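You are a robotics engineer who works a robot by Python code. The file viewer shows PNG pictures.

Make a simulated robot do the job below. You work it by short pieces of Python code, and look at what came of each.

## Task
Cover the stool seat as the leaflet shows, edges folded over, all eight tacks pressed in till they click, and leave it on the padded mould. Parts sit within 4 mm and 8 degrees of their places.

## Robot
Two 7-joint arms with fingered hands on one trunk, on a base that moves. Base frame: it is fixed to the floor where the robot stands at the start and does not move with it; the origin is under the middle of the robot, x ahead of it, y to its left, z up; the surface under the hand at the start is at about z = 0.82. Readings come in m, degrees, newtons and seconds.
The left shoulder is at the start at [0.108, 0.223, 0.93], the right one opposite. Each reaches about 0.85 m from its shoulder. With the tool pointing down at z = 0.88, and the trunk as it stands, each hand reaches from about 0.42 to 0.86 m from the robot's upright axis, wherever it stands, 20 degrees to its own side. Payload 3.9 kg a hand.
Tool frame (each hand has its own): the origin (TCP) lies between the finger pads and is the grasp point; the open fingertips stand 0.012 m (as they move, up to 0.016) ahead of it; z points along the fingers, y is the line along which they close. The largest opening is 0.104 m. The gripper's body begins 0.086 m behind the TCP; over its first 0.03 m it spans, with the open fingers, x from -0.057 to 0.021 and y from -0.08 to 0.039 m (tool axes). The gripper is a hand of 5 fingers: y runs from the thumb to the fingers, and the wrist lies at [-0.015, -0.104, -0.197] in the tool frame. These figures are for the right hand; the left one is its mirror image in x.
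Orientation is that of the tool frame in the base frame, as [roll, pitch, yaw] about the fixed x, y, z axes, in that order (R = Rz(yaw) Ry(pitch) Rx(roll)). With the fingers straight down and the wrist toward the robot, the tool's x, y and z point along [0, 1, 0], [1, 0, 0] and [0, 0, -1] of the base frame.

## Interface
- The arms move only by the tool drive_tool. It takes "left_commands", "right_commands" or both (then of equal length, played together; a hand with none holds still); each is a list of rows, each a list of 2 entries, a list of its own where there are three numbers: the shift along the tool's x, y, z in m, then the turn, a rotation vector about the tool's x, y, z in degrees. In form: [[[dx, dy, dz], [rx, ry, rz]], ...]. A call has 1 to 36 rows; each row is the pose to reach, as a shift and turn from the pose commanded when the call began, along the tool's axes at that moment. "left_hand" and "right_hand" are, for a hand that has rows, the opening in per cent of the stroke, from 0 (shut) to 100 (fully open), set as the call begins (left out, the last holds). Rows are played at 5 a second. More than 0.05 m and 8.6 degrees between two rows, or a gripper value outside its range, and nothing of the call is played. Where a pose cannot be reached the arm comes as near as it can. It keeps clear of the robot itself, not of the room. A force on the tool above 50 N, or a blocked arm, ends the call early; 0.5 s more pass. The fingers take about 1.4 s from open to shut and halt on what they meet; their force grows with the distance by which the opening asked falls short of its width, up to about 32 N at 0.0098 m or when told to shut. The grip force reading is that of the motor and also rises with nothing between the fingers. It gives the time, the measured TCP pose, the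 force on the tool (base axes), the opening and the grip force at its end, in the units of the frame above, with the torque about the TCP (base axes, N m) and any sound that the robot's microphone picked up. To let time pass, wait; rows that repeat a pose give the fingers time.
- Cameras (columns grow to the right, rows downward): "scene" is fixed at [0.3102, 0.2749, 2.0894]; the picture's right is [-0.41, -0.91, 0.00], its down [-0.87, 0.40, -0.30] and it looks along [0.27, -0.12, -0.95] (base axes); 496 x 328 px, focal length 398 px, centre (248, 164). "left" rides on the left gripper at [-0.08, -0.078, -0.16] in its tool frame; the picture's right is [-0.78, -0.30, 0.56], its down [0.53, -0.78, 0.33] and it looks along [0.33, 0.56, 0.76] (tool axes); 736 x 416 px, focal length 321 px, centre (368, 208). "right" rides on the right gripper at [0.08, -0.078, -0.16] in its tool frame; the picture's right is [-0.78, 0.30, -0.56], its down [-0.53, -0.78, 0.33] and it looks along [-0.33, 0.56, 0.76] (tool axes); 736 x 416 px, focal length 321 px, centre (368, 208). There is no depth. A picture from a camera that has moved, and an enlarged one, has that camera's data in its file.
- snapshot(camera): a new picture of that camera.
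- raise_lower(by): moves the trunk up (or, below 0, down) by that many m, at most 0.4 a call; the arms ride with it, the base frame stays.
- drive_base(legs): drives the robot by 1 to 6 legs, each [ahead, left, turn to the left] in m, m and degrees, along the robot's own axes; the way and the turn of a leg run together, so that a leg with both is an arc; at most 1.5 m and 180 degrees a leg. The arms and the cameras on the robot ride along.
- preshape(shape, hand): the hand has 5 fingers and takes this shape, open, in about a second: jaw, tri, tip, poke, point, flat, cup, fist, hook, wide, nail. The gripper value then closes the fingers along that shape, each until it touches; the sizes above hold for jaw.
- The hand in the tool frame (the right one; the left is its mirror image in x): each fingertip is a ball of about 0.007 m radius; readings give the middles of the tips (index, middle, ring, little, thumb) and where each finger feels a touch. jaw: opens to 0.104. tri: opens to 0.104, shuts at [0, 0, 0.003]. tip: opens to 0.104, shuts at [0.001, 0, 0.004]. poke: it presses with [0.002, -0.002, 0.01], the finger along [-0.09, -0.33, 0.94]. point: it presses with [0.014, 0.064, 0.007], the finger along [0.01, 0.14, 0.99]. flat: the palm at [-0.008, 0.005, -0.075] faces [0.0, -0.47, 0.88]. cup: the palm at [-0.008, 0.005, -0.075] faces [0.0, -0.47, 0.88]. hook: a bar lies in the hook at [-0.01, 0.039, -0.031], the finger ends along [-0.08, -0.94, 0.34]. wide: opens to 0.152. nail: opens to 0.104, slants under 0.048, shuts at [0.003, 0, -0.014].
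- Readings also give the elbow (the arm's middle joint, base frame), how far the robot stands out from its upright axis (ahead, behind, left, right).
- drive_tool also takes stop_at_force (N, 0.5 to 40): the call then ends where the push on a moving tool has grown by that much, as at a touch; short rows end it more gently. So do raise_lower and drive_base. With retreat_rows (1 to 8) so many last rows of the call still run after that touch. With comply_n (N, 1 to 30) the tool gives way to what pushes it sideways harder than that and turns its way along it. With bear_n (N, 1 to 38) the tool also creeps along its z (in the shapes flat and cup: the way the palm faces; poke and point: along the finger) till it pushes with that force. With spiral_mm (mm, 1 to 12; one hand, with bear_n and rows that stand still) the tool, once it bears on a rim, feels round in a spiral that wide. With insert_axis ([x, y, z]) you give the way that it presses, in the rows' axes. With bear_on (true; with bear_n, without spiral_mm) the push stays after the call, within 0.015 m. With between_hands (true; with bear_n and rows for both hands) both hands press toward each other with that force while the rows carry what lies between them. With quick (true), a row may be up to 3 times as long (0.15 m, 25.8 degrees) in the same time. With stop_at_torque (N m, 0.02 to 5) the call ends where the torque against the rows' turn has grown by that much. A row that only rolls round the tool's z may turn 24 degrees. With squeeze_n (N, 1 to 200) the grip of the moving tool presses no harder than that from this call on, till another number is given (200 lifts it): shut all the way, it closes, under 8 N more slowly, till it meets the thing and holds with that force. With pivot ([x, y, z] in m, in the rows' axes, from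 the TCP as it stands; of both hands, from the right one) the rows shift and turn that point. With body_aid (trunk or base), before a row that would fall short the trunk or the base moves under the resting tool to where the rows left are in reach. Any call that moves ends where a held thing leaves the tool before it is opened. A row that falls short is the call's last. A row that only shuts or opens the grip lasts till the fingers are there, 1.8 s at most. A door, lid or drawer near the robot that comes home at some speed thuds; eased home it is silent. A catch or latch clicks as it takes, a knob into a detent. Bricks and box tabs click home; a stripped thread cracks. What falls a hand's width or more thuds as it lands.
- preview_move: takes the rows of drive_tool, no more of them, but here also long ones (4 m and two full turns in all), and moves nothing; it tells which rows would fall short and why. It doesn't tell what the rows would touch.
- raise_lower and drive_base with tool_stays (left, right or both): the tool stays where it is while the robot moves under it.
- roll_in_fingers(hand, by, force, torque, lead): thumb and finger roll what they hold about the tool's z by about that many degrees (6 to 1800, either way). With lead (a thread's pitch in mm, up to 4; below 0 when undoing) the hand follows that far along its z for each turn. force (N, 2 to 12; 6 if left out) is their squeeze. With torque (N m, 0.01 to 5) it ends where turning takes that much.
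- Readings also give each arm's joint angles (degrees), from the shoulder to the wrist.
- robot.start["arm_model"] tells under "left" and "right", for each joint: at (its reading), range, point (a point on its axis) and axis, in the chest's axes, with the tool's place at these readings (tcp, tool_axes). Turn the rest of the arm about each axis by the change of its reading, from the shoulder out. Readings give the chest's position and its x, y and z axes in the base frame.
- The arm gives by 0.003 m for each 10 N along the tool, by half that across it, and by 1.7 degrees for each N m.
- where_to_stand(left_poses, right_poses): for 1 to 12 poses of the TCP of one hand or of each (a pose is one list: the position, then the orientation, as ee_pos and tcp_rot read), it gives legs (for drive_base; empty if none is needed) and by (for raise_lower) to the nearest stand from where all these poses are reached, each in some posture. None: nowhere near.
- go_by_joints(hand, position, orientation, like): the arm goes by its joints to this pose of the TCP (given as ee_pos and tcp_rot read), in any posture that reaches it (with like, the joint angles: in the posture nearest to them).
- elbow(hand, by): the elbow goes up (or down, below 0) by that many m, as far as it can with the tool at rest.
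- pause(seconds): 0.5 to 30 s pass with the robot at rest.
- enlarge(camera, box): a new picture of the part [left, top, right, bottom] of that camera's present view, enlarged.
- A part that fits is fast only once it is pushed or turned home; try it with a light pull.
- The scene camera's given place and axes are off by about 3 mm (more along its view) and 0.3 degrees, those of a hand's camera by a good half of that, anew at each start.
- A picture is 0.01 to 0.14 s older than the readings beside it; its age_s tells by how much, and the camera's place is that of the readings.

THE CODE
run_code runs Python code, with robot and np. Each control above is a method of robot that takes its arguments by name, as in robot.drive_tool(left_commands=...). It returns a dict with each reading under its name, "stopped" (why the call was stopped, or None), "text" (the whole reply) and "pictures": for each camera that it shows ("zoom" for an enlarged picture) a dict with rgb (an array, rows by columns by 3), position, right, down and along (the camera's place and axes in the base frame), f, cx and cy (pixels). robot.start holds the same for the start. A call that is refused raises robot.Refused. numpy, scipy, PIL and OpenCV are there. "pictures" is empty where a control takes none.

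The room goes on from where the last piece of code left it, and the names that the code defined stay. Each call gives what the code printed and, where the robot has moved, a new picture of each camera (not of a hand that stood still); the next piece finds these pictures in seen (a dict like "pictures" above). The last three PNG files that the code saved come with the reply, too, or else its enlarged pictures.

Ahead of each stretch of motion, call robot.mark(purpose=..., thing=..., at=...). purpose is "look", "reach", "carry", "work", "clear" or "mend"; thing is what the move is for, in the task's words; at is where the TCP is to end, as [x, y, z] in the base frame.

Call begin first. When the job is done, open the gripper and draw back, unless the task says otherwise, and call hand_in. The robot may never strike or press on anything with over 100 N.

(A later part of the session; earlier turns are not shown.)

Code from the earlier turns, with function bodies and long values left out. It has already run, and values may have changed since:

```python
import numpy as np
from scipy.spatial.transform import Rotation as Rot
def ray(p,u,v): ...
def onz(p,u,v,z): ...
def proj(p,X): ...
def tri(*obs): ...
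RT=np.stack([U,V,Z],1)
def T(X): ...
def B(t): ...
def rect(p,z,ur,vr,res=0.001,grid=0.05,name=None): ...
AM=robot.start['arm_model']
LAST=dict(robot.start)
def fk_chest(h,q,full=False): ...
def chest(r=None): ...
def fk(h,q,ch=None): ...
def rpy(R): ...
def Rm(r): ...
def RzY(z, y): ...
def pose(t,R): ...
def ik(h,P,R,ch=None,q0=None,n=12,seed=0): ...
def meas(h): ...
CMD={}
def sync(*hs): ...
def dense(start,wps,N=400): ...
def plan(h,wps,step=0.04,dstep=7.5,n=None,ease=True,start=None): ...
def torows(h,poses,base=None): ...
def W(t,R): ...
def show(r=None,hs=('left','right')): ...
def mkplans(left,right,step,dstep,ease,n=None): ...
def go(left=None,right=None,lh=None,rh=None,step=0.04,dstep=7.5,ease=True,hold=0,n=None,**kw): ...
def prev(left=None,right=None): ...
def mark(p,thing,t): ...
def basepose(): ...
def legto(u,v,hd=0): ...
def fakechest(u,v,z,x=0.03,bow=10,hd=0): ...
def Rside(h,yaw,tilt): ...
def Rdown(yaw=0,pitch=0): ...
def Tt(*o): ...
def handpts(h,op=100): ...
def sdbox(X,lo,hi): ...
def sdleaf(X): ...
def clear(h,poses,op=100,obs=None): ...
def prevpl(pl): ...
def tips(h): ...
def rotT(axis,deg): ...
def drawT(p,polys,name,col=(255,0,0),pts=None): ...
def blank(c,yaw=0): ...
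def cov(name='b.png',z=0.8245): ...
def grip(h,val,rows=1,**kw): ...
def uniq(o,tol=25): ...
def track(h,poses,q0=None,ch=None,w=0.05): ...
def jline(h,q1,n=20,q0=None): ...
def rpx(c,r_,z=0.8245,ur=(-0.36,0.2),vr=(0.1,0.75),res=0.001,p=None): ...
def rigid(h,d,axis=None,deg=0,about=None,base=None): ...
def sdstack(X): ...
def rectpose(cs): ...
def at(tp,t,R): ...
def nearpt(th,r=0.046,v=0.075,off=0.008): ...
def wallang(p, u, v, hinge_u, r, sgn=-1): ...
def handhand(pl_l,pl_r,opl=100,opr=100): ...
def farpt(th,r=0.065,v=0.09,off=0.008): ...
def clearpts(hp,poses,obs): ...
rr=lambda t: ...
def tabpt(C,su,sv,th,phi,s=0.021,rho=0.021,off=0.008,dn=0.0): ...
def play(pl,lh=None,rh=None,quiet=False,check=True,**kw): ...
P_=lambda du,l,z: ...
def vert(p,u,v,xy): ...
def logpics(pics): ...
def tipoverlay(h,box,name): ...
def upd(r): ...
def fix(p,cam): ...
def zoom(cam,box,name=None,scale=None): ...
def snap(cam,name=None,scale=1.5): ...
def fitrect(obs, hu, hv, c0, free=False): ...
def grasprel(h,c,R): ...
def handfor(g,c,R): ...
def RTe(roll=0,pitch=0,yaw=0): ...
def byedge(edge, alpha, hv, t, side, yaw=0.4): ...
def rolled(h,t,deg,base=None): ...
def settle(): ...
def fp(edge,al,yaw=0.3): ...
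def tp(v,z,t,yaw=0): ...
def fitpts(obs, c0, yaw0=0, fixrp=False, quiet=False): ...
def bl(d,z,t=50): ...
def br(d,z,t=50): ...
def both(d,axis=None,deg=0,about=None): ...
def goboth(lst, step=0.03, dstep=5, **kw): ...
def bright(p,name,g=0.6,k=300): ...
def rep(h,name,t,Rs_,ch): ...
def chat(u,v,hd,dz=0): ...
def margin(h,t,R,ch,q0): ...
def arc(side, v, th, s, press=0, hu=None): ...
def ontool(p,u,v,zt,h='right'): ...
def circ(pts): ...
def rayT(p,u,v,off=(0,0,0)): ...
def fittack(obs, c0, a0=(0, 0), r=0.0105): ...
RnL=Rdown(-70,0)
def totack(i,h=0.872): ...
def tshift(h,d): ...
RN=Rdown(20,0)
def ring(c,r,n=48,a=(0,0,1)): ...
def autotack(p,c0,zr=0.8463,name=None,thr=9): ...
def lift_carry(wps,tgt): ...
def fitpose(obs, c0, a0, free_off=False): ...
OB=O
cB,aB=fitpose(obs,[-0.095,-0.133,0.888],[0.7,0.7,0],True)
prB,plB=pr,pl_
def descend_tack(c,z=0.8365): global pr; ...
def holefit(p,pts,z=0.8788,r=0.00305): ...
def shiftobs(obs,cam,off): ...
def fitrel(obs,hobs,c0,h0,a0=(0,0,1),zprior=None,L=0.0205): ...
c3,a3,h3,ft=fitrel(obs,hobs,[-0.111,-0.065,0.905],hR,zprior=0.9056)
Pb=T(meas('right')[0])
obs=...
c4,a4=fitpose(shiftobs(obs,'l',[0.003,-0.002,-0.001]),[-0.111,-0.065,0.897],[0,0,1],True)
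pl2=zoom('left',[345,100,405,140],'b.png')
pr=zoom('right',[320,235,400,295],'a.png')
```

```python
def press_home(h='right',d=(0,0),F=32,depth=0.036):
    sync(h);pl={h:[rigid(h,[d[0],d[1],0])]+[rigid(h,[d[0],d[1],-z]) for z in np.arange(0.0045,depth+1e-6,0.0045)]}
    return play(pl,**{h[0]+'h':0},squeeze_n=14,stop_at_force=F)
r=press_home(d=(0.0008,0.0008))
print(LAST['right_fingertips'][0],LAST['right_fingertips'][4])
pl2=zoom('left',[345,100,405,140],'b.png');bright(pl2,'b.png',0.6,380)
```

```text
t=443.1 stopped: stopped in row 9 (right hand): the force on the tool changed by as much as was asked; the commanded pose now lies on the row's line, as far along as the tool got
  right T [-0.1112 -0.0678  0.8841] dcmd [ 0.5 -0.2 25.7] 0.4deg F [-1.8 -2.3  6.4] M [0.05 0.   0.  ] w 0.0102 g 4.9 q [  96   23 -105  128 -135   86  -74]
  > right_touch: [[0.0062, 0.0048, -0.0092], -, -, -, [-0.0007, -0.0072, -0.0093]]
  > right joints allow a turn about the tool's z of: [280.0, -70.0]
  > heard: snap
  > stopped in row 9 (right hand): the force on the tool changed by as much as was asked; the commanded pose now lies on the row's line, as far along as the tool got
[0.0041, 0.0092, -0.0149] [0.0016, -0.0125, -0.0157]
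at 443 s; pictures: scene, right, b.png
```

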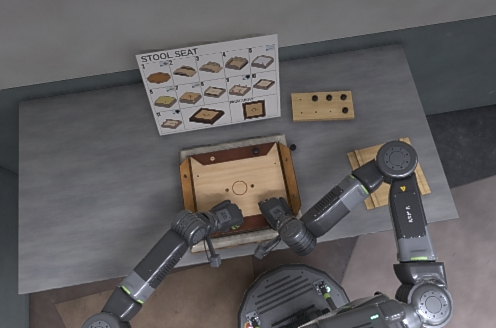

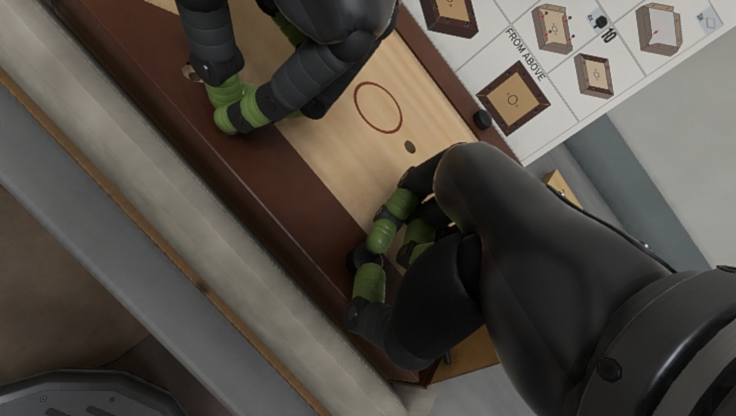

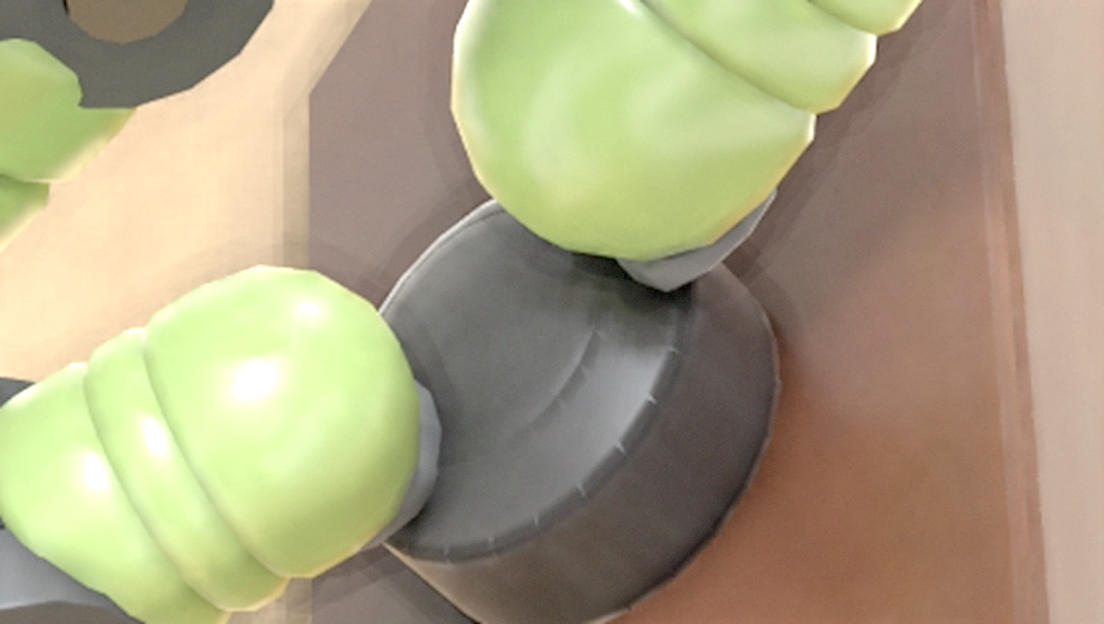

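```python
sync()
def Rtl(h,yaw,roll,pitch=0):
    # roll>0: camera side up
    s=1 if h=='right' else -1
    return Rdown(yaw,pitch)@Rot.from_euler('y',s*roll,degrees=True).as_matrix()
NP={'right':np.array([0.003,0,-0.015]),'left':np.array([-0.003,0,-0.015])}
print((Rtl('right',0,40)@[0,0,1])@RT,(Rtl('left',0,40)@[0,0,1])@RT)
ch=chest()
print({h:AM[h]['range'] for h in AM})
def mg(h,t,R,seeds=None,ch=None):
    ch=ch or chest();P,R=at(NP[h],t,R);rg=np.array(AM[h]['range']);q0=np.array(LAST[h+'_joint angles'])
    s=track(h,[(P,R)]*3,q0=q0,ch=ch,w=0.01)[-1];m=np.minimum(s[1]-rg[:,0],rg[:,1]-s[1])
    return 'X%.0f'%s[0] if s[0]>1 else '%.0f(q%d)'%(m.min(),m.argmin()+1)
gB=cB-0.00375*aB
for h in('left','right'):
    print(h,'pickB',[(y,r_,mg(h,gB,Rtl(h,y,r_))) for y in(-39,141) for r_ in(-50,0,40)])
for h,ys in(('left',(0,-30,-45,-60,-75,-90,-110)),('right',(-30,0,30,45,60,75,90,110))):
    for nm,t in(('FL',[0.106,0.075,0.897]),('NL',[-0.113,0.075,0.897]),('mid',[0,0,0.889])):
        print(h,nm,'down50',[(y,mg(h,t,Rtl(h,y,-50))) for y in ys])
        print(h,nm,'up40',[(y,mg(h,t,Rtl(h,y,40))) for y in ys])
```

```text
[-0.      0.6428 -0.766 ] [ 0.     -0.6428 -0.766 ]
{'left': [[-66.0, 170.0], [-23.0, 147.0], [-147.0, 147.0], [2.0, 144.0], [-164.0, 164.0], [-115.0, 115.0], [-172.0, 172.0]], 'right': [[-66.0, 170.0], [-23.0, 147.0], [-147.0, 147.0], [2.0, 144.0], [-164.0, 164.0], [-115.0, 115.0], [-172.0, 172.0]]}
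left pickB [(-39, -50, '11(q6)'), (-39, 0, '29(q4)'), (-39, 40, '44(q4)'), (141, -50, 'X33'), (141, 0, '4(q6)'), (141, 40, 'X27')]
right pickB [(-39, -50, '4(q6)'), (-39, 0, '24(q6)'), (-39, 40, '6(q4)'), (141, -50, 'X24'), (141, 0, 'X73'), (141, 40, 'X173')]
left FL down50 [(0, '25(q6)'), (-30, '43(q2)'), (-45, '48(q2)'), (-60, '53(q2)'), (-75, '56(q2)'), (-90, '53(q2)'), (-110, '43(q7)')]
left FL up40 [(0, '52(q2)'), (-30, 'X2'), (-45, 'X28'), (-60, 'X52'), (-75, 'X74'), (-90, 'X92'), (-110, 'X109')]
left NL down50 [(0, '14(q6)'), (-30, '10(q4)'), (-45, '7(q4)'), (-60, '7(q4)'), (-75, '11(q4)'), (-90, '17(q4)'), (-110, '29(q4)')]
left NL up40 [(0, '24(q4)'), (-30, '43(q4)'), (-45, '43(q6)'), (-60, '32(q6)'), (-75, '23(q6)'), (-90, '14(q6)'), (-110, '5(q6)')]
left mid down50 [(0, '14(q6)'), (-30, '26(q6)'), (-45, '32(q4)'), (-60, '31(q4)'), (-75, '33(q4)'), (-90, '38(q4)'), (-110, '49(q4)')]
left mid up40 [(0, '44(q4)'), (-30, '52(q2)'), (-45, '40(q6)'), (-60, '27(q6)'), (-75, 'X2'), (-90, 'X21'), (-110, 'X40')]
right FL down50 [(-30, 'X99'), (0, 'X53'), (30, 'X2'), (45, '9(q2)'), (60, '16(q2)'), (75, '17(q5)'), (90, '13(q5)'), (110, '13(q7)')]
right FL up40 [(-30, '23(q5)'), (0, '22(q5)'), (30, '26(q7)'), (45, 'X10'), (60, 'X47'), (75, 'X85'), (90, 'X122'), (110, 'X173')]
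right NL down50 [(-30, 'X65'), (0, 'X41'), (30, 'X1'), (45, '1(q2)'), (60, '7(q2)'), (75, '13(q2)'), (90, '6(q5)'), (110, '0(q5)')]
right NL up40 [(-30, '13(q2)'), (0, '8(q5)'), (30, '21(q5)'), (45, '42(q4)'), (60, '22(q7)'), (75, 'X5'), (90, 'X41'), (110, 'X89')]
right mid down50 [(-30, 'X31'), (0, '1(q2)'), (30, '12(q2)'), (45, '18(q2)'), (60, '17(q5)'), (75, '6(q5)'), (90, '0(q5)'), (110, '1(q5)')]
right mid up40 [(-30, '18(q5)'), (0, '7(q5)'), (30, '47(q4)'), (45, '19(q7)'), (60, 'X9'), (75, 'X45'), (90, 'X81'), (110, 'X27')]
at 443 s; pictures: none, as the robot has not moved
```

```python
pl_=zoom('left',[300,10,430,100],'b.png');bright(pl_,'b.png',0.7,330)
pr=zoom('right',[395,310,515,400],'a.png');bright(pr,'a.png',0.6,360)
off=np.array([-0.0007,0.0006,0.0007])
for z in(0.8815,0.884):
    print(z,'flap foot R',T(onz(prB,440,624,z)),T(onz(prB,835,0,z)),'L',T(onz(plB,0,512,z))+off,T(onz(plB,680,122,z))+off)
print('board edge',T(onz(prB,333,555,0.8788)),T(onz(prB,700,0,0.8788)),T(onz(plB,0,610,0.8788)),T(onz(plB,640,260,0.8788)))
for z in(0.9,0.905,0.91,0.915): print(z,T(onz(prB,1072,395,z)))
```

```text
0.8815 flap foot R [-0.1294 -0.1466  0.8815] [-0.0703 -0.1463  0.8815] L [-0.0453 -0.1469  0.8822] [-0.1315 -0.147   0.8822]
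0.884 flap foot R [-0.1297 -0.1455  0.884 ] [-0.0712 -0.1452  0.884 ] L [-0.0478 -0.1434  0.8847] [-0.1328 -0.1435  0.8847]
board edge [-0.1303 -0.1365  0.8788] [-0.078  -0.1359  0.8788] [-0.0429 -0.1365  0.8788] [-0.1243 -0.1363  0.8788]
0.9 [-0.0878 -0.1776  0.9   ]
0.905 [-0.0893 -0.1746  0.905 ]
0.91 [-0.0908 -0.1716  0.91  ]
0.915 [-0.0923 -0.1686  0.915 ]
at 443 s; pictures: b.png, a.png
```

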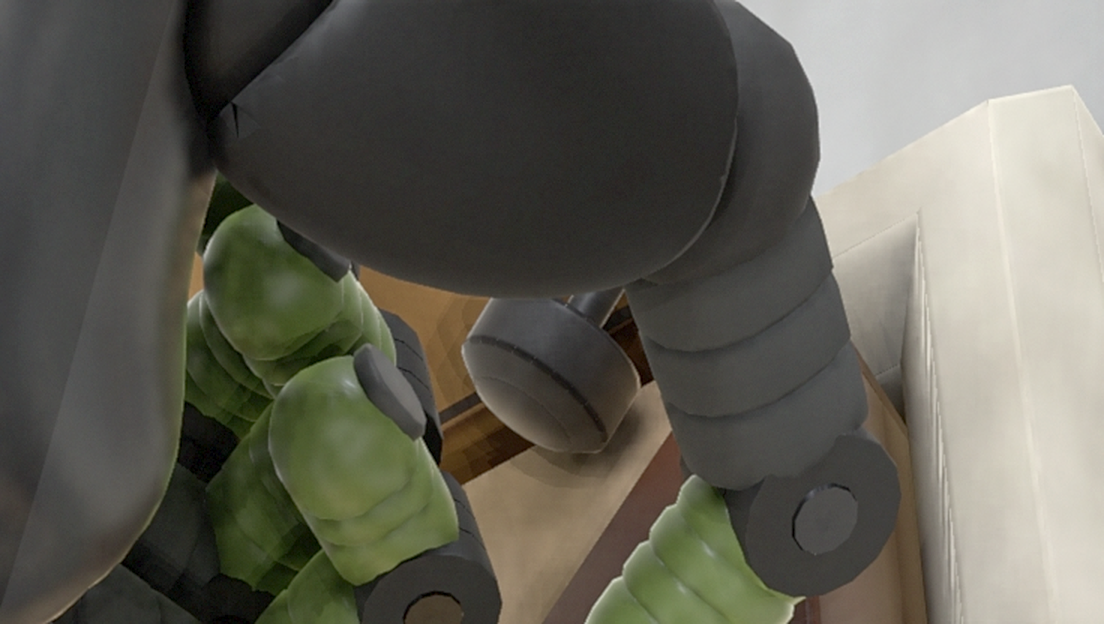

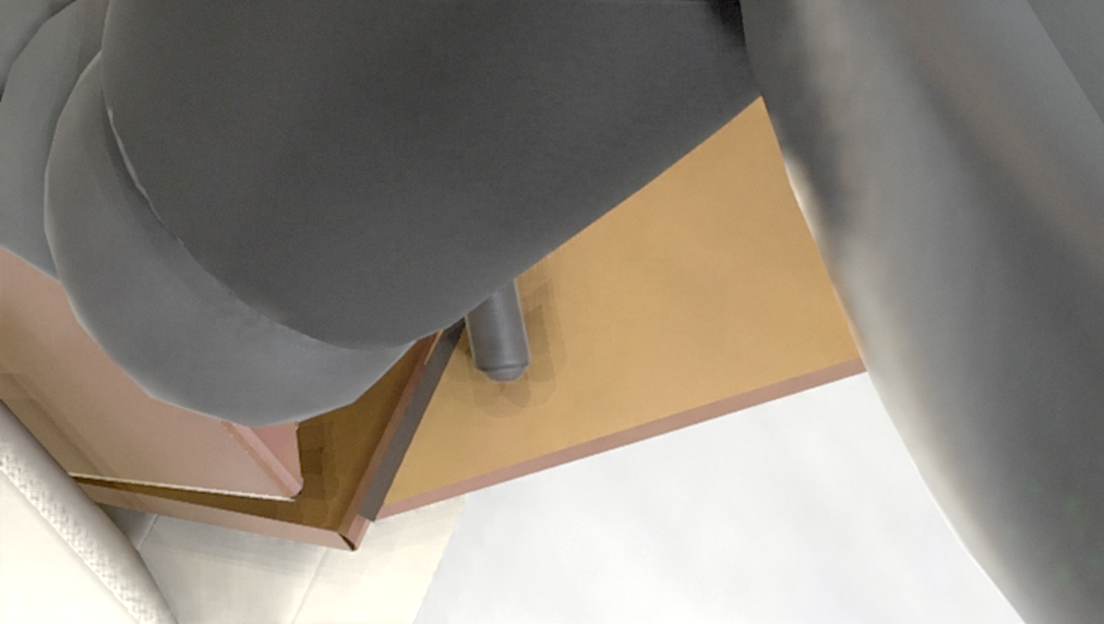

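```python
CAMT={'right':(np.array([0.08,-0.078,-0.16]),np.array([-0.78,0.30,-0.56]),np.array([-0.53,-0.78,0.33]),np.array([-0.33,0.56,0.76])),
      'left':(np.array([-0.08,-0.078,-0.16]),np.array([-0.78,-0.30,0.56]),np.array([0.53,-0.78,0.33]),np.array([0.33,0.56,0.76]))}
def campic(h,pose):
    P,R=pose;c,r_,d_,a_=CAMT[h];return dict(position=P+R@c,right=R@r_,down=R@d_,along=R@a_,f=321,cx=368,cy=208)
def seeing(h,pose,t,others=()):
    p=campic(h,pose);X=B(t);q=proj(p,X);v=(p['position']-X)@RT;D=np.linalg.norm(v);occ=9
    for hh,(P,R),op in [(h,pose,30)]+list(others):
        a=handpts(hh,op);a=a[:-5] if hh==h else a;A=P+a[:,:3]@R.T;u=(p['position']-X)/D;s=np.clip((A-X)@u,0.012,D-0.02);occ=min(occ,(np.linalg.norm(A-X-np.outer(s,u),axis=1)-a[:,3]).min())
    return 'px %s dist %.2f az %.0f el %.0f free %.3f'%(q.round(0),D,np.degrees(np.arctan2(v[1],v[0])),np.degrees(np.arcsin(v[2]/D)),occ)
TP={'left':np.array([-0.0012,0,0.0036]),'right':np.array([0.0012,0,0.0036])}
RpB=Rtl('left',-39,40);gB=cB-0.00375*aB+[0,0,0.001]
hFL=np.array([0.107,0.075]);RpF=Rtl('left',-65,-50)
posB=at(TP['left'],gB,RpB);posF=at(TP['left'],[*hFL,0.8788+0.0168+0.005],RpF)
print('own',seeing('left',posB,gB),'|',seeing('left',posF,[*hFL,0.88]))
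for t in([0.05,-0.22,0.96],[0.10,-0.24,0.95],[0.08,-0.26,0.95]):
  for y in(25,35,45):
    w=W(t,Rdown(y,0));print(t,y,mg('right',t,Rdown(y,0)),'FL',seeing('right',w,[*hFL,0.882],[('left',posF,25)]),'B',seeing('right',w,gB,[('left',posB,25)]));handhand([posB],[w],30,30)
clear('left',[posB,posF],25)
```

```text
own px [379. 266.] dist 0.20 az 111 el 63 free 0.013 | px [411. 258.] dist 0.20 az -179 el 19 free 0.020
[0.05, -0.22, 0.96] 25 30(q4) FL px [148. -38.] dist 0.38 az -122 el 38 free -0.010 B px [-63. 354.] dist 0.24 az -42 el 73 free 0.012
hand-hand (0.109, 0, [-0.085, -0.085, -0.17], [0.085, -0.085, -0.17])
[0.05, -0.22, 0.96] 35 32(q4) FL px [214. -24.] dist 0.40 az -121 el 37 free -0.008 B px [-45. 281.] dist 0.24 az -55 el 71 free 0.012
hand-hand (0.1132, 0, [-0.01, 0.043, -0.035], [0.0, -0.023, 0.003])
[0.05, -0.22, 0.96] 45 17(q7) FL px [268.  -6.] dist 0.41 az -120 el 35 free -0.005 B px [-13. 219.] dist 0.25 az -63 el 68 free 0.011
hand-hand (0.117, 0, [-0.01, 0.043, -0.035], [0.0, -0.023, 0.003])
[0.1, -0.24, 0.95] 25 37(q7) FL px [ 58. -76.] dist 0.37 az -112 el 37 free -0.009 B px [-364.  431.] dist 0.25 az -33 el 61 free 0.009
hand-hand (0.143, 0, [-0.003, 0.018, -0.088], [0.085, -0.085, -0.17])
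[0.1, -0.24, 0.95] 35 22(q7) FL px [144. -64.] dist 0.39 az -112 el 36 free -0.008 B px [-305.  295.] dist 0.25 az -42 el 60 free 0.009
hand-hand (0.153, 0, [-0.003, 0.018, -0.088], [0.085, -0.085, -0.17])
[0.1, -0.24, 0.95] 45 5(q7) FL px [214. -46.] dist 0.41 az -111 el 34 free -0.006 B px [-224.  188.] dist 0.26 az -48 el 57 free 0.008
hand-hand (0.1647, 0, [-0.01, 0.028, -0.08], [0.085, -0.085, -0.17])
[0.08, -0.26, 0.95] 25 36(q4) FL px [ 74. -96.] dist 0.40 az -114 el 35 free -0.008 B px [-285.  331.] dist 0.25 az -47 el 62 free 0.010
hand-hand (0.1507, 0, [-0.003, 0.018, -0.088], [0.085, -0.085, -0.17])
[0.08, -0.26, 0.95] 35 22(q7) FL px [161. -78.] dist 0.41 az -114 el 34 free -0.006 B px [-217.  222.] dist 0.25 az -54 el 59 free 0.009
hand-hand (0.1601, 0, [-0.01, 0.043, -0.035], [0.0, -0.023, 0.003])
[0.08, -0.26, 0.95] 45 6(q7) FL px [230. -55.] dist 0.43 az -113 el 32 free -0.004 B px [-138.  140.] dist 0.26 az -59 el 57 free 0.009
hand-hand (0.1629, 0, [-0.01, 0.043, -0.035], [0.006, 0.023, 0.004])
left 2 {'table': (0.0434, 0, [0.028, 0.02, 0.0]), 'mould': (-0.0036, 0, [0.028, 0.02, 0.0]), 'leaflet': (0.1382, 1, [0.011, 0.02, 0.004]), 'stack': (0.1966, 0, [-0.006, 0.02, 0.004]), 'box': (-0.0441, 0, [0.046, 0.036, -0.03])}
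at 443 s; pictures: none, as the robot has not moved
```

```python
def handpts2(h,op=30):
    # pinch shapes: index and thumb out, other fingers curled
    g=0.007+0.052*op/100;pts=[]
    def seg(a,b,ra,rb,n=6):
        for t in np.linspace(0,1,n): pts.append([*(np.array(a)*(1-t)+np.array(b)*t),ra*(1-t)+rb*t])
    mid=[0.006,0.034+0.55*(g-0.007),-0.035];seg([0.002,g,0.004],mid,0.007,0.010);seg(mid,[0.01,0.028,-0.08],0.010,0.013)
    for x,z in((-0.009,-0.047),(-0.025,-0.056),(-0.037,-0.062)):
        seg([x,-0.005,z],[x-0.003,0.02,z+0.01],0.007,0.009,3);seg([x-0.003,0.02,z+0.01],[x-0.005,0.04,z-0.005],0.009,0.010,3);seg([x-0.005,0.04,z-0.005],[x-0.005,0.028,-0.085],0.01,0.012,3)
    seg([0,-g,0.003],[0,-0.03-0.5*(g-0.007),-0.045],0.007,0.012);seg([0,-0.03-0.5*(g-0.007),-0.045],[-0.005,-0.045,-0.095],0.012,0.022)
    for x in(-0.038,0.003): seg([x,0.018,-0.088],[x*0.6-0.007,-0.04,-0.125],0.02,0.025)
    seg([-0.015,-0.06,-0.14],[-0.015,-0.104,-0.197],0.036,0.055)
    seg([0.01,-0.08,-0.165],[0.085,-0.085,-0.17],0.012,0.028,5)
    a=np.array(pts)
    if h=='left': a[:,0]*=-1
    return a
handpts_old=handpts;handpts=handpts2
def view(h,pose,t,others):
    p=campic(h,pose);X=B(t);q=proj(p,X);v=(p['position']-X)@RT;D=np.linalg.norm(v);occ=9
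    for hh,(P,R),op in [(h,pose,30)]+list(others):
        a=handpts(hh,op);a=a[:-5] if hh==h else a;A=P+a[:,:3]@R.T;u=(p['position']-X)/D;s=np.clip((A-X)@u,0.0,D-0.02);occ=min(occ,(np.linalg.norm(A-X-np.outer(s,u),axis=1)-a[:,3]).min())
    return q,D,np.degrees(np.arctan2(v[1],v[0])),np.degrees(np.arcsin(v[2]/D)),occ
def hh(pl,prr,ol=25,or_=30):
    a=handpts('left',ol);b=handpts('right',or_);A=pl[0]+a[:,:3]@pl[1].T;Bq=prr[0]+b[:,:3]@prr[1].T
    return (np.linalg.norm(A[:,None]-Bq[None],axis=-1)-a[:,3:]-b[:,3]).min()
import itertools
res=[]
for yl in(-65,-80):
  RpF=Rtl('left',yl,-50);posF=at(TP['left'],[*hFL,0.8788+0.0168+0.004],RpF)
  for u,v,z,y,pt,ro in itertools.product((0.05,0.1,0.15),(-0.24,-0.2,-0.12,-0.06),(0.89,0.93),(20,35,50),(0,15),(0,20,35)):
    if v>-0.21 and z<0.92 and v<-0.13: continue
    w=W([u,v,z],Rtl('right',y,ro,pt));q,D,az,el,occ=view('right',w,[*hFL,0.881],[('left',posF,22)])
    if 25<q[0]<710 and 20<q[1]<400 and occ>0.003 and hh(posF,w)>0.03: res.append((yl,u,v,z,y,pt,ro,q.round(0),round(D,2),round(az),round(el),round(occ,3),round(hh(posF,w),3),round(hh(posB,w),3)))
print(len(res))
res.sort(key=lambda x:-x[9])
for x in res[:14]+res[14::12]: print(x,mg('right',list(x[1:4]),Rtl('right',x[4],x[6],x[5])))
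```

```text
78
(-65, 0.15, -0.24, 0.89, 50, 15, 35, array([231.,  90.]), np.float64(0.45), -92, 21, np.float64(0.006), np.float64(0.238), np.float64(0.207)) 6(q5)
(-80, 0.15, -0.24, 0.89, 50, 15, 35, array([231.,  90.]), np.float64(0.45), -92, 21, np.float64(0.004), np.float64(0.246), np.float64(0.207)) 6(q5)
(-65, 0.1, -0.24, 0.89, 50, 0, 35, array([264.,  34.]), np.float64(0.44), -95, 25, np.float64(0.003), np.float64(0.225), np.float64(0.168)) X44
(-65, 0.15, -0.24, 0.89, 35, 15, 35, array([155., 103.]), np.float64(0.44), -96, 21, np.float64(0.006), np.float64(0.242), np.float64(0.204)) X35
(-80, 0.15, -0.24, 0.89, 35, 15, 35, array([155., 103.]), np.float64(0.44), -96, 21, np.float64(0.004), np.float64(0.251), np.float64(0.204)) X35
(-65, 0.15, -0.24, 0.89, 50, 15, 20, array([204.,  38.]), np.float64(0.43), -97, 22, np.float64(0.006), np.float64(0.236), np.float64(0.208)) X49
(-80, 0.15, -0.24, 0.89, 50, 15, 20, array([204.,  38.]), np.float64(0.43), -97, 22, np.float64(0.004), np.float64(0.245), np.float64(0.208)) X49
(-65, 0.1, -0.24, 0.89, 50, 15, 35, array([273.,  87.]), np.float64(0.46), -99, 20, np.float64(0.007), np.float64(0.229), np.float64(0.167)) 5(q3)
(-65, 0.1, -0.24, 0.93, 50, 15, 35, array([275., 117.]), np.float64(0.47), -99, 25, np.float64(0.004), np.float64(0.226), np.float64(0.166)) 2(q3)
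(-65, 0.15, -0.24, 0.89, 20, 15, 35, array([ 64., 127.]), np.float64(0.42), -99, 22, np.float64(0.006), np.float64(0.248), np.float64(0.192)) 12(q3)
(-80, 0.1, -0.24, 0.89, 50, 15, 35, array([273.,  87.]), np.float64(0.46), -99, 20, np.float64(0.005), np.float64(0.235), np.float64(0.167)) 5(q3)
(-80, 0.15, -0.24, 0.89, 20, 15, 35, array([ 64., 127.]), np.float64(0.42), -99, 22, np.float64(0.004), np.float64(0.256), np.float64(0.192)) 12(q3)
(-65, 0.15, -0.24, 0.89, 35, 15, 20, array([110.,  33.]), np.float64(0.41), -100, 23, np.float64(0.005), np.float64(0.243), np.float64(0.179)) X11
(-80, 0.15, -0.24, 0.89, 35, 15, 20, array([110.,  33.]), np.float64(0.41), -100, 23, np.float64(0.004), np.float64(0.251), np.float64(0.179)) X11
(-65, 0.05, -0.24, 0.89, 50, 0, 35, array([306.,  26.]), np.float64(0.44), -103, 25, np.float64(0.004), np.float64(0.218), np.float64(0.131)) X31
(-80, 0.1, -0.24, 0.89, 20, 15, 35, array([123., 111.]), np.float64(0.43), -106, 22, np.float64(0.005), np.float64(0.245), np.float64(0.16)) 18(q7)
(-65, 0.1, -0.24, 0.89, 20, 15, 20, array([67., 36.]), np.float64(0.39), -111, 24, np.float64(0.007), np.float64(0.239), np.float64(0.135)) 32(q5)
(-80, 0.05, -0.24, 0.89, 35, 15, 20, array([221.,  39.]), np.float64(0.44), -115, 22, np.float64(0.006), np.float64(0.236), np.float64(0.131)) 19(q7)
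(-65, 0.05, -0.12, 0.89, 35, 15, 20, array([276.,  97.]), np.float64(0.34), -124, 28, np.float64(0.006), np.float64(0.107), np.float64(0.051)) 33(q5)
(-80, 0.05, -0.12, 0.89, 20, 15, 0, array([202.,  31.]), np.float64(0.29), -141, 30, np.float64(0.005), np.float64(0.113), np.float64(0.012)) 9(q5)
at 443 s; pictures: none, as the robot has not moved
```

```python
RW=Rtl('right',26,22,15);wW=W([0.09,-0.24,0.90],RW)
RpF=Rtl('left',-68,-50);posF=at(TP['left'],[*hFL,0.8788+0.0168+0.004],RpF)
print(view('right',wW,[*hFL,0.881],[('left',posF,22)]),mg('right',[0.09,-0.24,0.90],RW))
sync()
zB=(RpB@[0,0,1])@RT;print(zB)
preB=at(TP['left'],gB-0.05*zB,RpB)
tr=T(CMD['right'][0]);tl=T(CMD['left'][0])
wr=[W(tr+[0.002,0,0.03],RN),W([-0.06,-0.14,0.96],Rtl('right',21,6,4)),W([0.05,-0.235,0.95],Rtl('right',25,18,12)),wW]
wl=[W(tl+[0,0,0.025],RnL),W([-0.09,0.02,0.95],Rtl('left',-58,14)),W([-0.075,-0.05,0.95],Rtl('left',-45,32)),preB]
pl=mkplans(wl,wr,0.035,7,True)
handhand(pl['left'],pl['right'],5,30);clear('left',pl['left'],5);clear('right',pl['right'][3:],30);prevpl(pl)
print(T(preB[0]),len(pl['left']))
```

```text
(array([131.7165,  55.2613]), np.float64(0.416117308927925), np.float64(-110.43458085633574), np.float64(24.272170962113474), np.float64(0.005255951977320924)) 36(q7)
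[-0.4045 -0.4995 -0.766 ]
hand-hand (0.0402, 0, [0.014, 0.04, -0.052], [0.008, 0.034, -0.062])
left 12 {'table': (0.0762, 0, [-0.002, 0.01, 0.004]), 'mould': (0.0292, 0, [-0.002, 0.01, 0.004]), 'leaflet': (0.2686, 11, [0.042, 0.04, -0.067]), 'stack': (0.233, 11, [-0.002, 0.01, 0.004]), 'box': (-0.0228, 0, [-0.002, 0.01, 0.004])}
right 9 {'table': (0.0605, 8, [0.0, -0.023, 0.003]), 'mould': (0.0524, 8, [0.002, 0.023, 0.004]), 'leaflet': (0.154, 8, [0.002, 0.023, 0.004]), 'stack': (0.0606, 8, [-0.037, -0.005, -0.062]), 'box': (0.0238, 0, [0.0, -0.023, 0.003])}
every row is in reach
[-0.0833 -0.1067  0.9307] 12
at 443 s; pictures: scene
```

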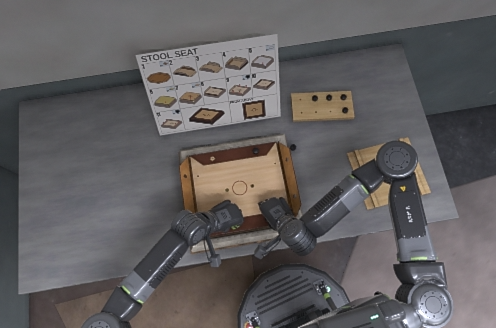

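```python
mark('mend','tack',T(posB[0]))
r=play(pl,rh=27)
r=upd(robot.preshape(shape='tip',hand='left'));sync();print(r['left_fingertips'],r['left_width'])
pl_=zoom('left',[350,200,470,300],'b.png');bright(pl_,'b.png',0.7,330)
```

```text
t=446.5 stopped: None
  left T [-0.0814 -0.1044  0.9305] dcmd [ 1.9  2.3 -0.2] 0.3deg F [-0.3  0.6  0. ] M [-0.03 -0.02 -0.01] w 0.0001 g 9.9 q [ 85  32 -91 100 113 -41  13]
  right T [ 0.0893 -0.2401  0.8981] dcmd [-0.7 -0.1 -1.9] 0.9deg F [-0.4  0.4  0.1] M [-0.03 -0.01  0.02] w 0.0278 g 0.0 q [  92   68 -107  107 -117   19 -130]
  > left joints allow a turn about the tool's z of: [110.0, -170.0]
  > right joints allow a turn about the tool's z of: [340.0, 0.0]
[[-0.0022, 0.0557, 0.0039], [0.0099, -0.0056, -0.0451], [0.0246, -0.0073, -0.0573], [0.0363, -0.007, -0.0648], [-0.0001, -0.0555, 0.0039]] 0.0957
at 448 s; pictures: scene, right, left, b.png
```

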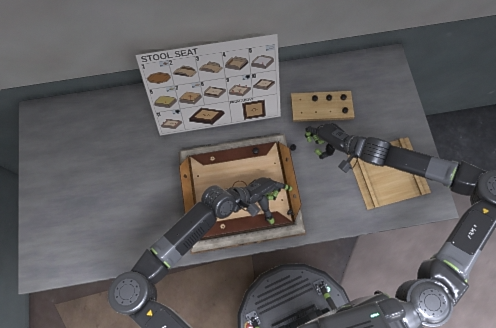

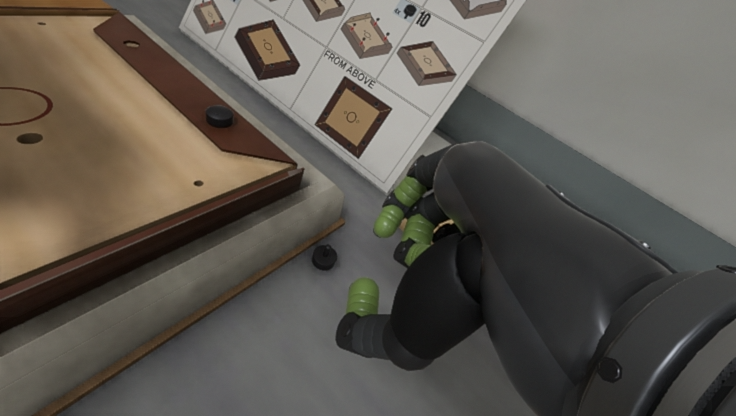

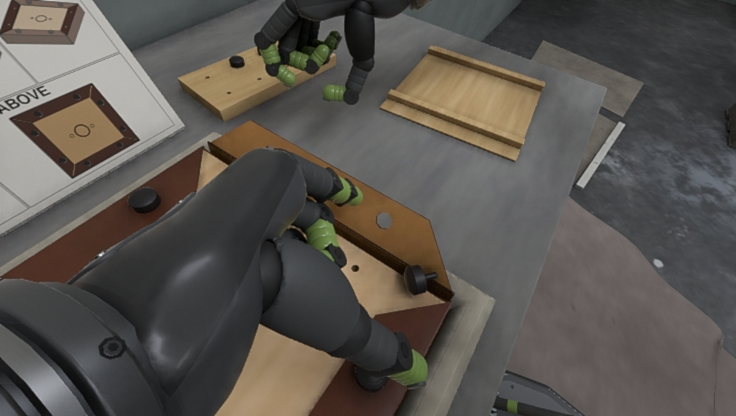

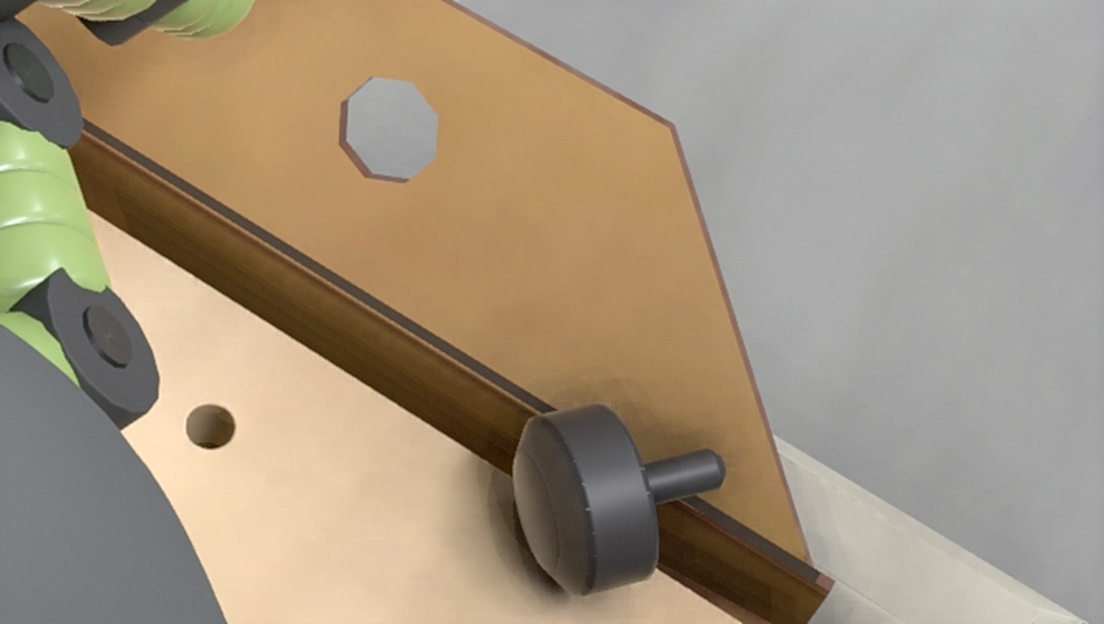

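```python
pl2=zoom('left',[398,258,446,300],'b.png');bright(pl2,'b.png',0.7,330)
hRN=holefit(pl_,[(186,427),(193,410),(210,403),(228,411),(235,427),(228,443),(210,449),(193,443)]);print(circ([T(onz(pl_,u,v,0.8788)) for u,v in [(186,427),(193,410),(210,403),(228,411),(235,427),(228,443),(210,449),(193,443)]]))
```

```text
hole [-0.0614 -0.1221] rms 0.06
[-0.0614 -0.1221  0.0031]
at 448 s; pictures: b.png
```

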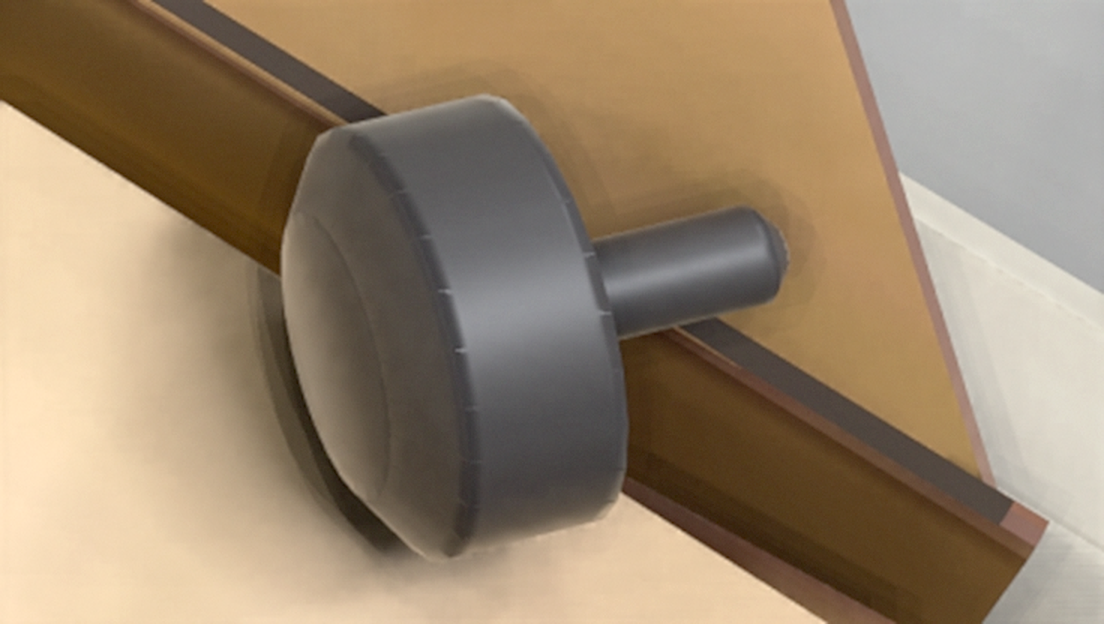

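```python
obs=OB('l',pl2,[(345,125),(378,150),(409,190),(433,236),(455,291),(470,350),(479,408),(481,461),(476,507),(465,545),(448,558)],0,0.0105)+OB('l',pl2,[(487,95),(520,115),(548,153),(575,198),(597,254),(613,312),(625,375),(629,428),(624,478),(610,510)],0.0075,0.0105)+OB('l',pl2,[(748,206),(772,298)],0.0195,0.0025)
cB2,aB2=fitpose(obs,cB,aB)
o,d=rayT(pl2,400,340);cam=T(pl2['position']);dd=(cB2-cam)/np.linalg.norm(cB2-cam)
for z in(0.8893,0.8905): print(z,cam+dd*(z-cam[2])/dd[2])
print(cB,cam)
```

```text
rim centre [-0.1027 -0.1326  0.8906] axis [0.637 0.77  0.032] tilt 88.2 az 50.0 off [0. 0. 0.] rms 0.07
0.8893 [-0.1027 -0.1333  0.8893]
0.8905 [-0.1027 -0.1327  0.8905]
[-0.1032 -0.1313  0.8894] [-0.118  -0.0263  1.1051]
at 448 s; pictures: none, as the robot has not moved
```

```python
gB=np.array([-0.1051,-0.1358,0.8908]);RpB=Rtl('left',-39.6,40);zB=(RpB@[0,0,1])@RT
sync('left')
w1=at(TP['left'],gB-0.014*zB,RpB)
p=plan('left',[w1],0.008,7.5,n=7)
r=play({'left':p},lh=24)
print(r['left_fingertips'][0],r['left_fingertips'][4],tips('left')[[0,4]])
pl2=tipoverlay('left',[350,215,450,315],'b.png')
```

```text
t=449.5 stopped: None
  left T [-0.0982 -0.1277  0.9017] dcmd [-0.9 -1.3 -1.8] 0.4deg F [-0.1  0.4 -0.6] M [-0.01  0.01 -0.02] w 0.0255 g 0.1 q [ 83  30 -93 101 109 -37  15]
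  > left joints allow a turn about the tool's z of: [120.0, -190.0]
[-0.0004, 0.0189, 0.0039] [-0.0004, -0.0202, 0.0033] [[-0.0855 -0.142   0.899 ]
 [-0.1152 -0.1166  0.8994]]
at 449 s; pictures: scene, left, b.png
```

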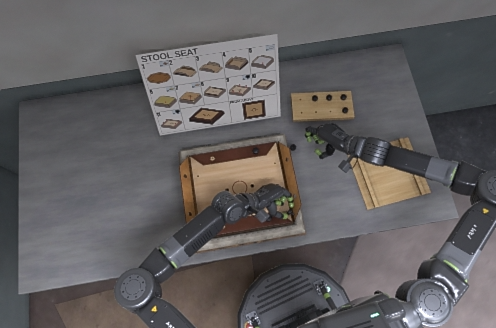

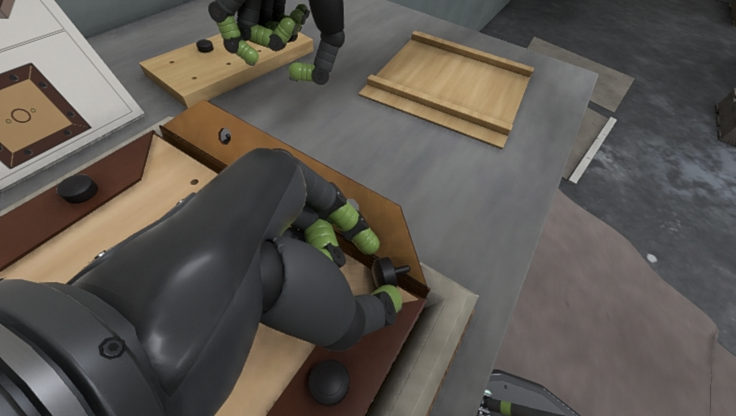

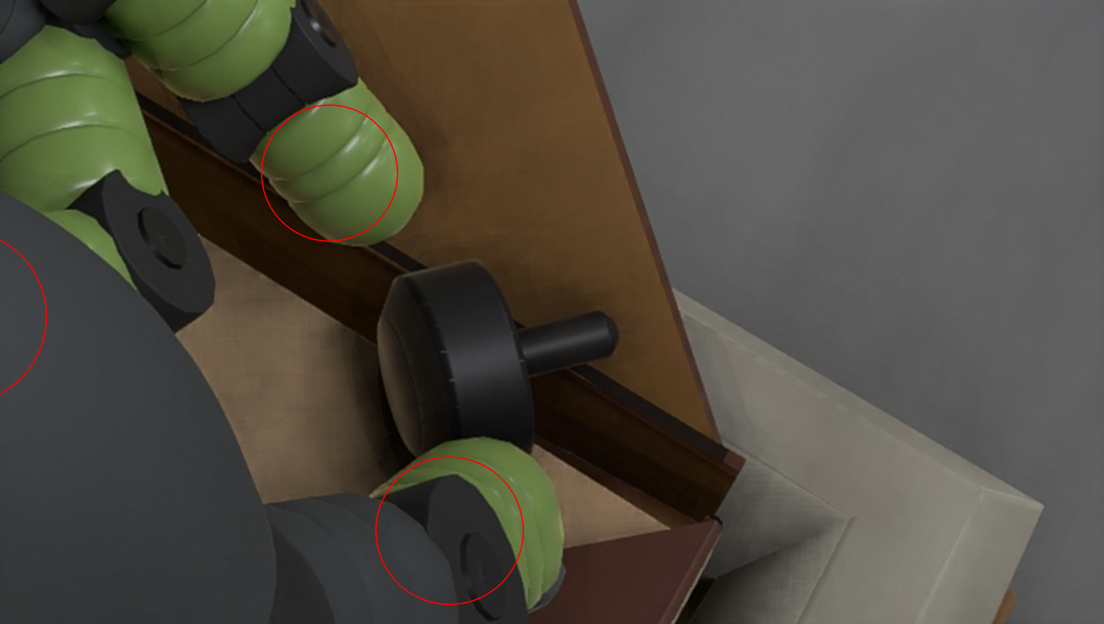

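```python
DL=np.array([0.0029,0.0005,-0.00165])
def offL_(): return (meas('left')[1]@DL)@RT
obs=OB('l',pl2,[(406,273),(423,283),(437,298),(446,323),(453,351),(456,381),(457,409)],0,0.0105)+OB('l',pl2,[(475,260),(494,277),(508,301),(519,331),(527,361),(532,392),(534,420)],0.0075,0.0105)+OB('l',pl2,[(598,310),(607,357)],0.0195,0.0025)
obs=shiftobs(obs,'l',offL_())
cB3,aB3=fitpose(obs,cB2,aB2)
cam=T(pl2['position'])+offL_();dd=(cB3-cam)/np.linalg.norm(cB3-cam)
for z in(0.8885,0.8895,0.8905): print(z,cam+dd*(z-cam[2])/dd[2]-0.00375*aB)
print(offL_(),tips('left')[[0,4]].mean(0))
```

```text
rim centre [-0.1002 -0.1349  0.8813] axis [0.662 0.749 0.03 ] tilt 88.3 az 49.0 off [0. 0. 0.] rms 0.19
0.8885 [-0.1037 -0.1345  0.8885]
0.8895 [-0.1038 -0.134   0.8895]
0.8905 [-0.104  -0.1335  0.8905]
[ 0.0025  0.0022 -0.0006] [-0.1003 -0.1293  0.8992]
at 449 s; pictures: none, as the robot has not moved
```

```python
sync('left')
d=np.array([-0.1035,-0.1338,0.8906])-tips('left')[[0,4]].mean(0)
r=play({'left':[rigid('left',d*a) for a in(0.35,0.7,0.92,1)]},stop_at_force=4)
print(tips('left')[[0,4]],tips('left')[[0,4]].mean(0))
pl2=zoom('left',[345,225,425,310],'b.png');bright(pl2,'b.png',0.7,330)
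```

```text
t=450.9 stopped: stopped in row 4 (left hand): the force on the tool changed by as much as was asked; the commanded pose now lies on the row's line, as far along as the tool got
  left T [-0.1011 -0.1301  0.8957] dcmd [0.2 2.1 2.6] 0.1deg F [1.2 2.  1.6] M [ 0.01 -0.02  0.05] w 0.0246 g 0.0 q [ 82  29 -94 101 108 -36  15]
  > left_touch: [[-0.0018, 0.0207, 0.0116], -, -, -, -]
  > left joints allow a turn about the tool's z of: [120.0, -190.0]
  > stopped in row 4 (left hand): the force on the tool changed by as much as was asked; the commanded pose now lies on the row's line, as far along as the tool got
[[-0.0884 -0.1444  0.893 ]
 [-0.1182 -0.119   0.8934]] [-0.1033 -0.1317  0.8932]
at 451 s; pictures: scene, left, b.png
```

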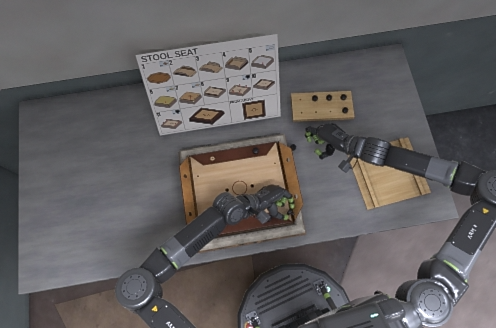

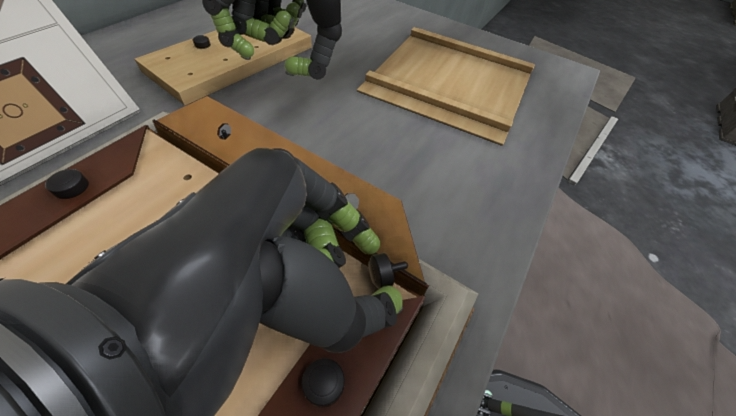

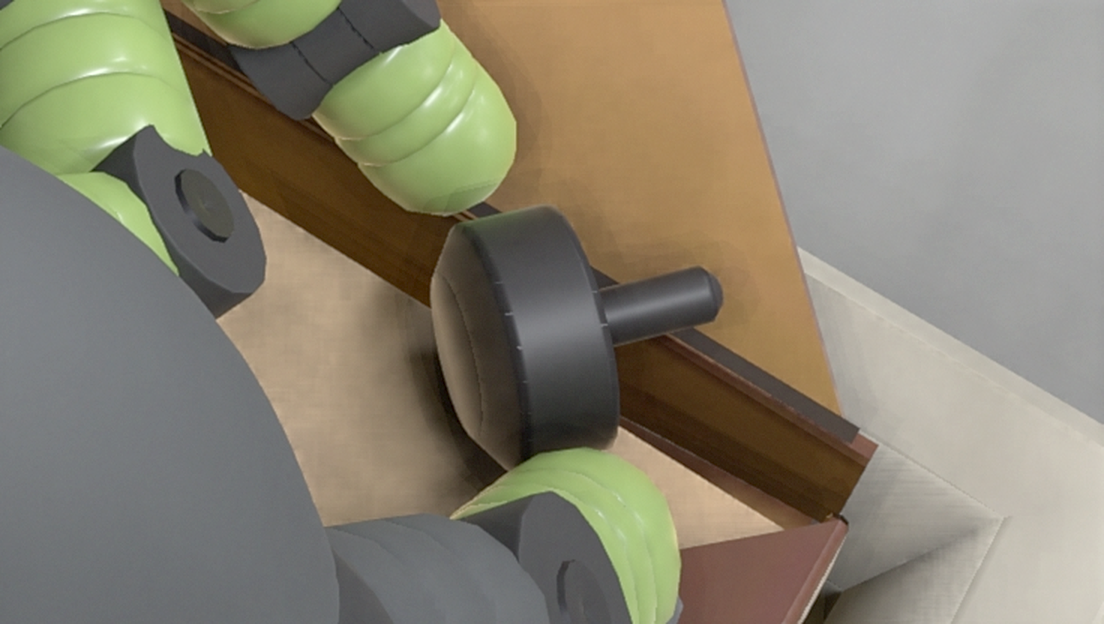

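```python
sync('left')
d=np.array([-0.001,-0.002,-0.0042])
r=play({'left':[rigid('left',d*a) for a in(0.1,0.5,0.85,1,1)]},lh=20,squeeze_n=6,stop_at_force=9)
print(tips('left')[[0,4]],tips('left')[[0,4]].mean(0))
pl2=zoom('left',[345,225,425,310],'b.png');bright(pl2,'b.png',0.7,330)
```

```text
t=452.8 stopped: None
  left T [-0.1014 -0.1315  0.8946] dcmd [0.8 0.6 3.1] 0.3deg F [1.3 1.7 6.2] M [-0.02  0.03  0.04] w 0.0189 g 1.1 q [ 82  29 -94 101 107 -36  16]
  > left_touch: [[-0.0018, 0.0127, 0.0093], -, -, -, [0.0014, -0.0152, 0.006]]
  > left joints allow a turn about the tool's z of: [120.0, -190.0]
[[-0.0925 -0.1434  0.8921]
 [-0.117  -0.122   0.8926]] [-0.1047 -0.1327  0.8923]
at 453 s; pictures: scene, left, b.png
```

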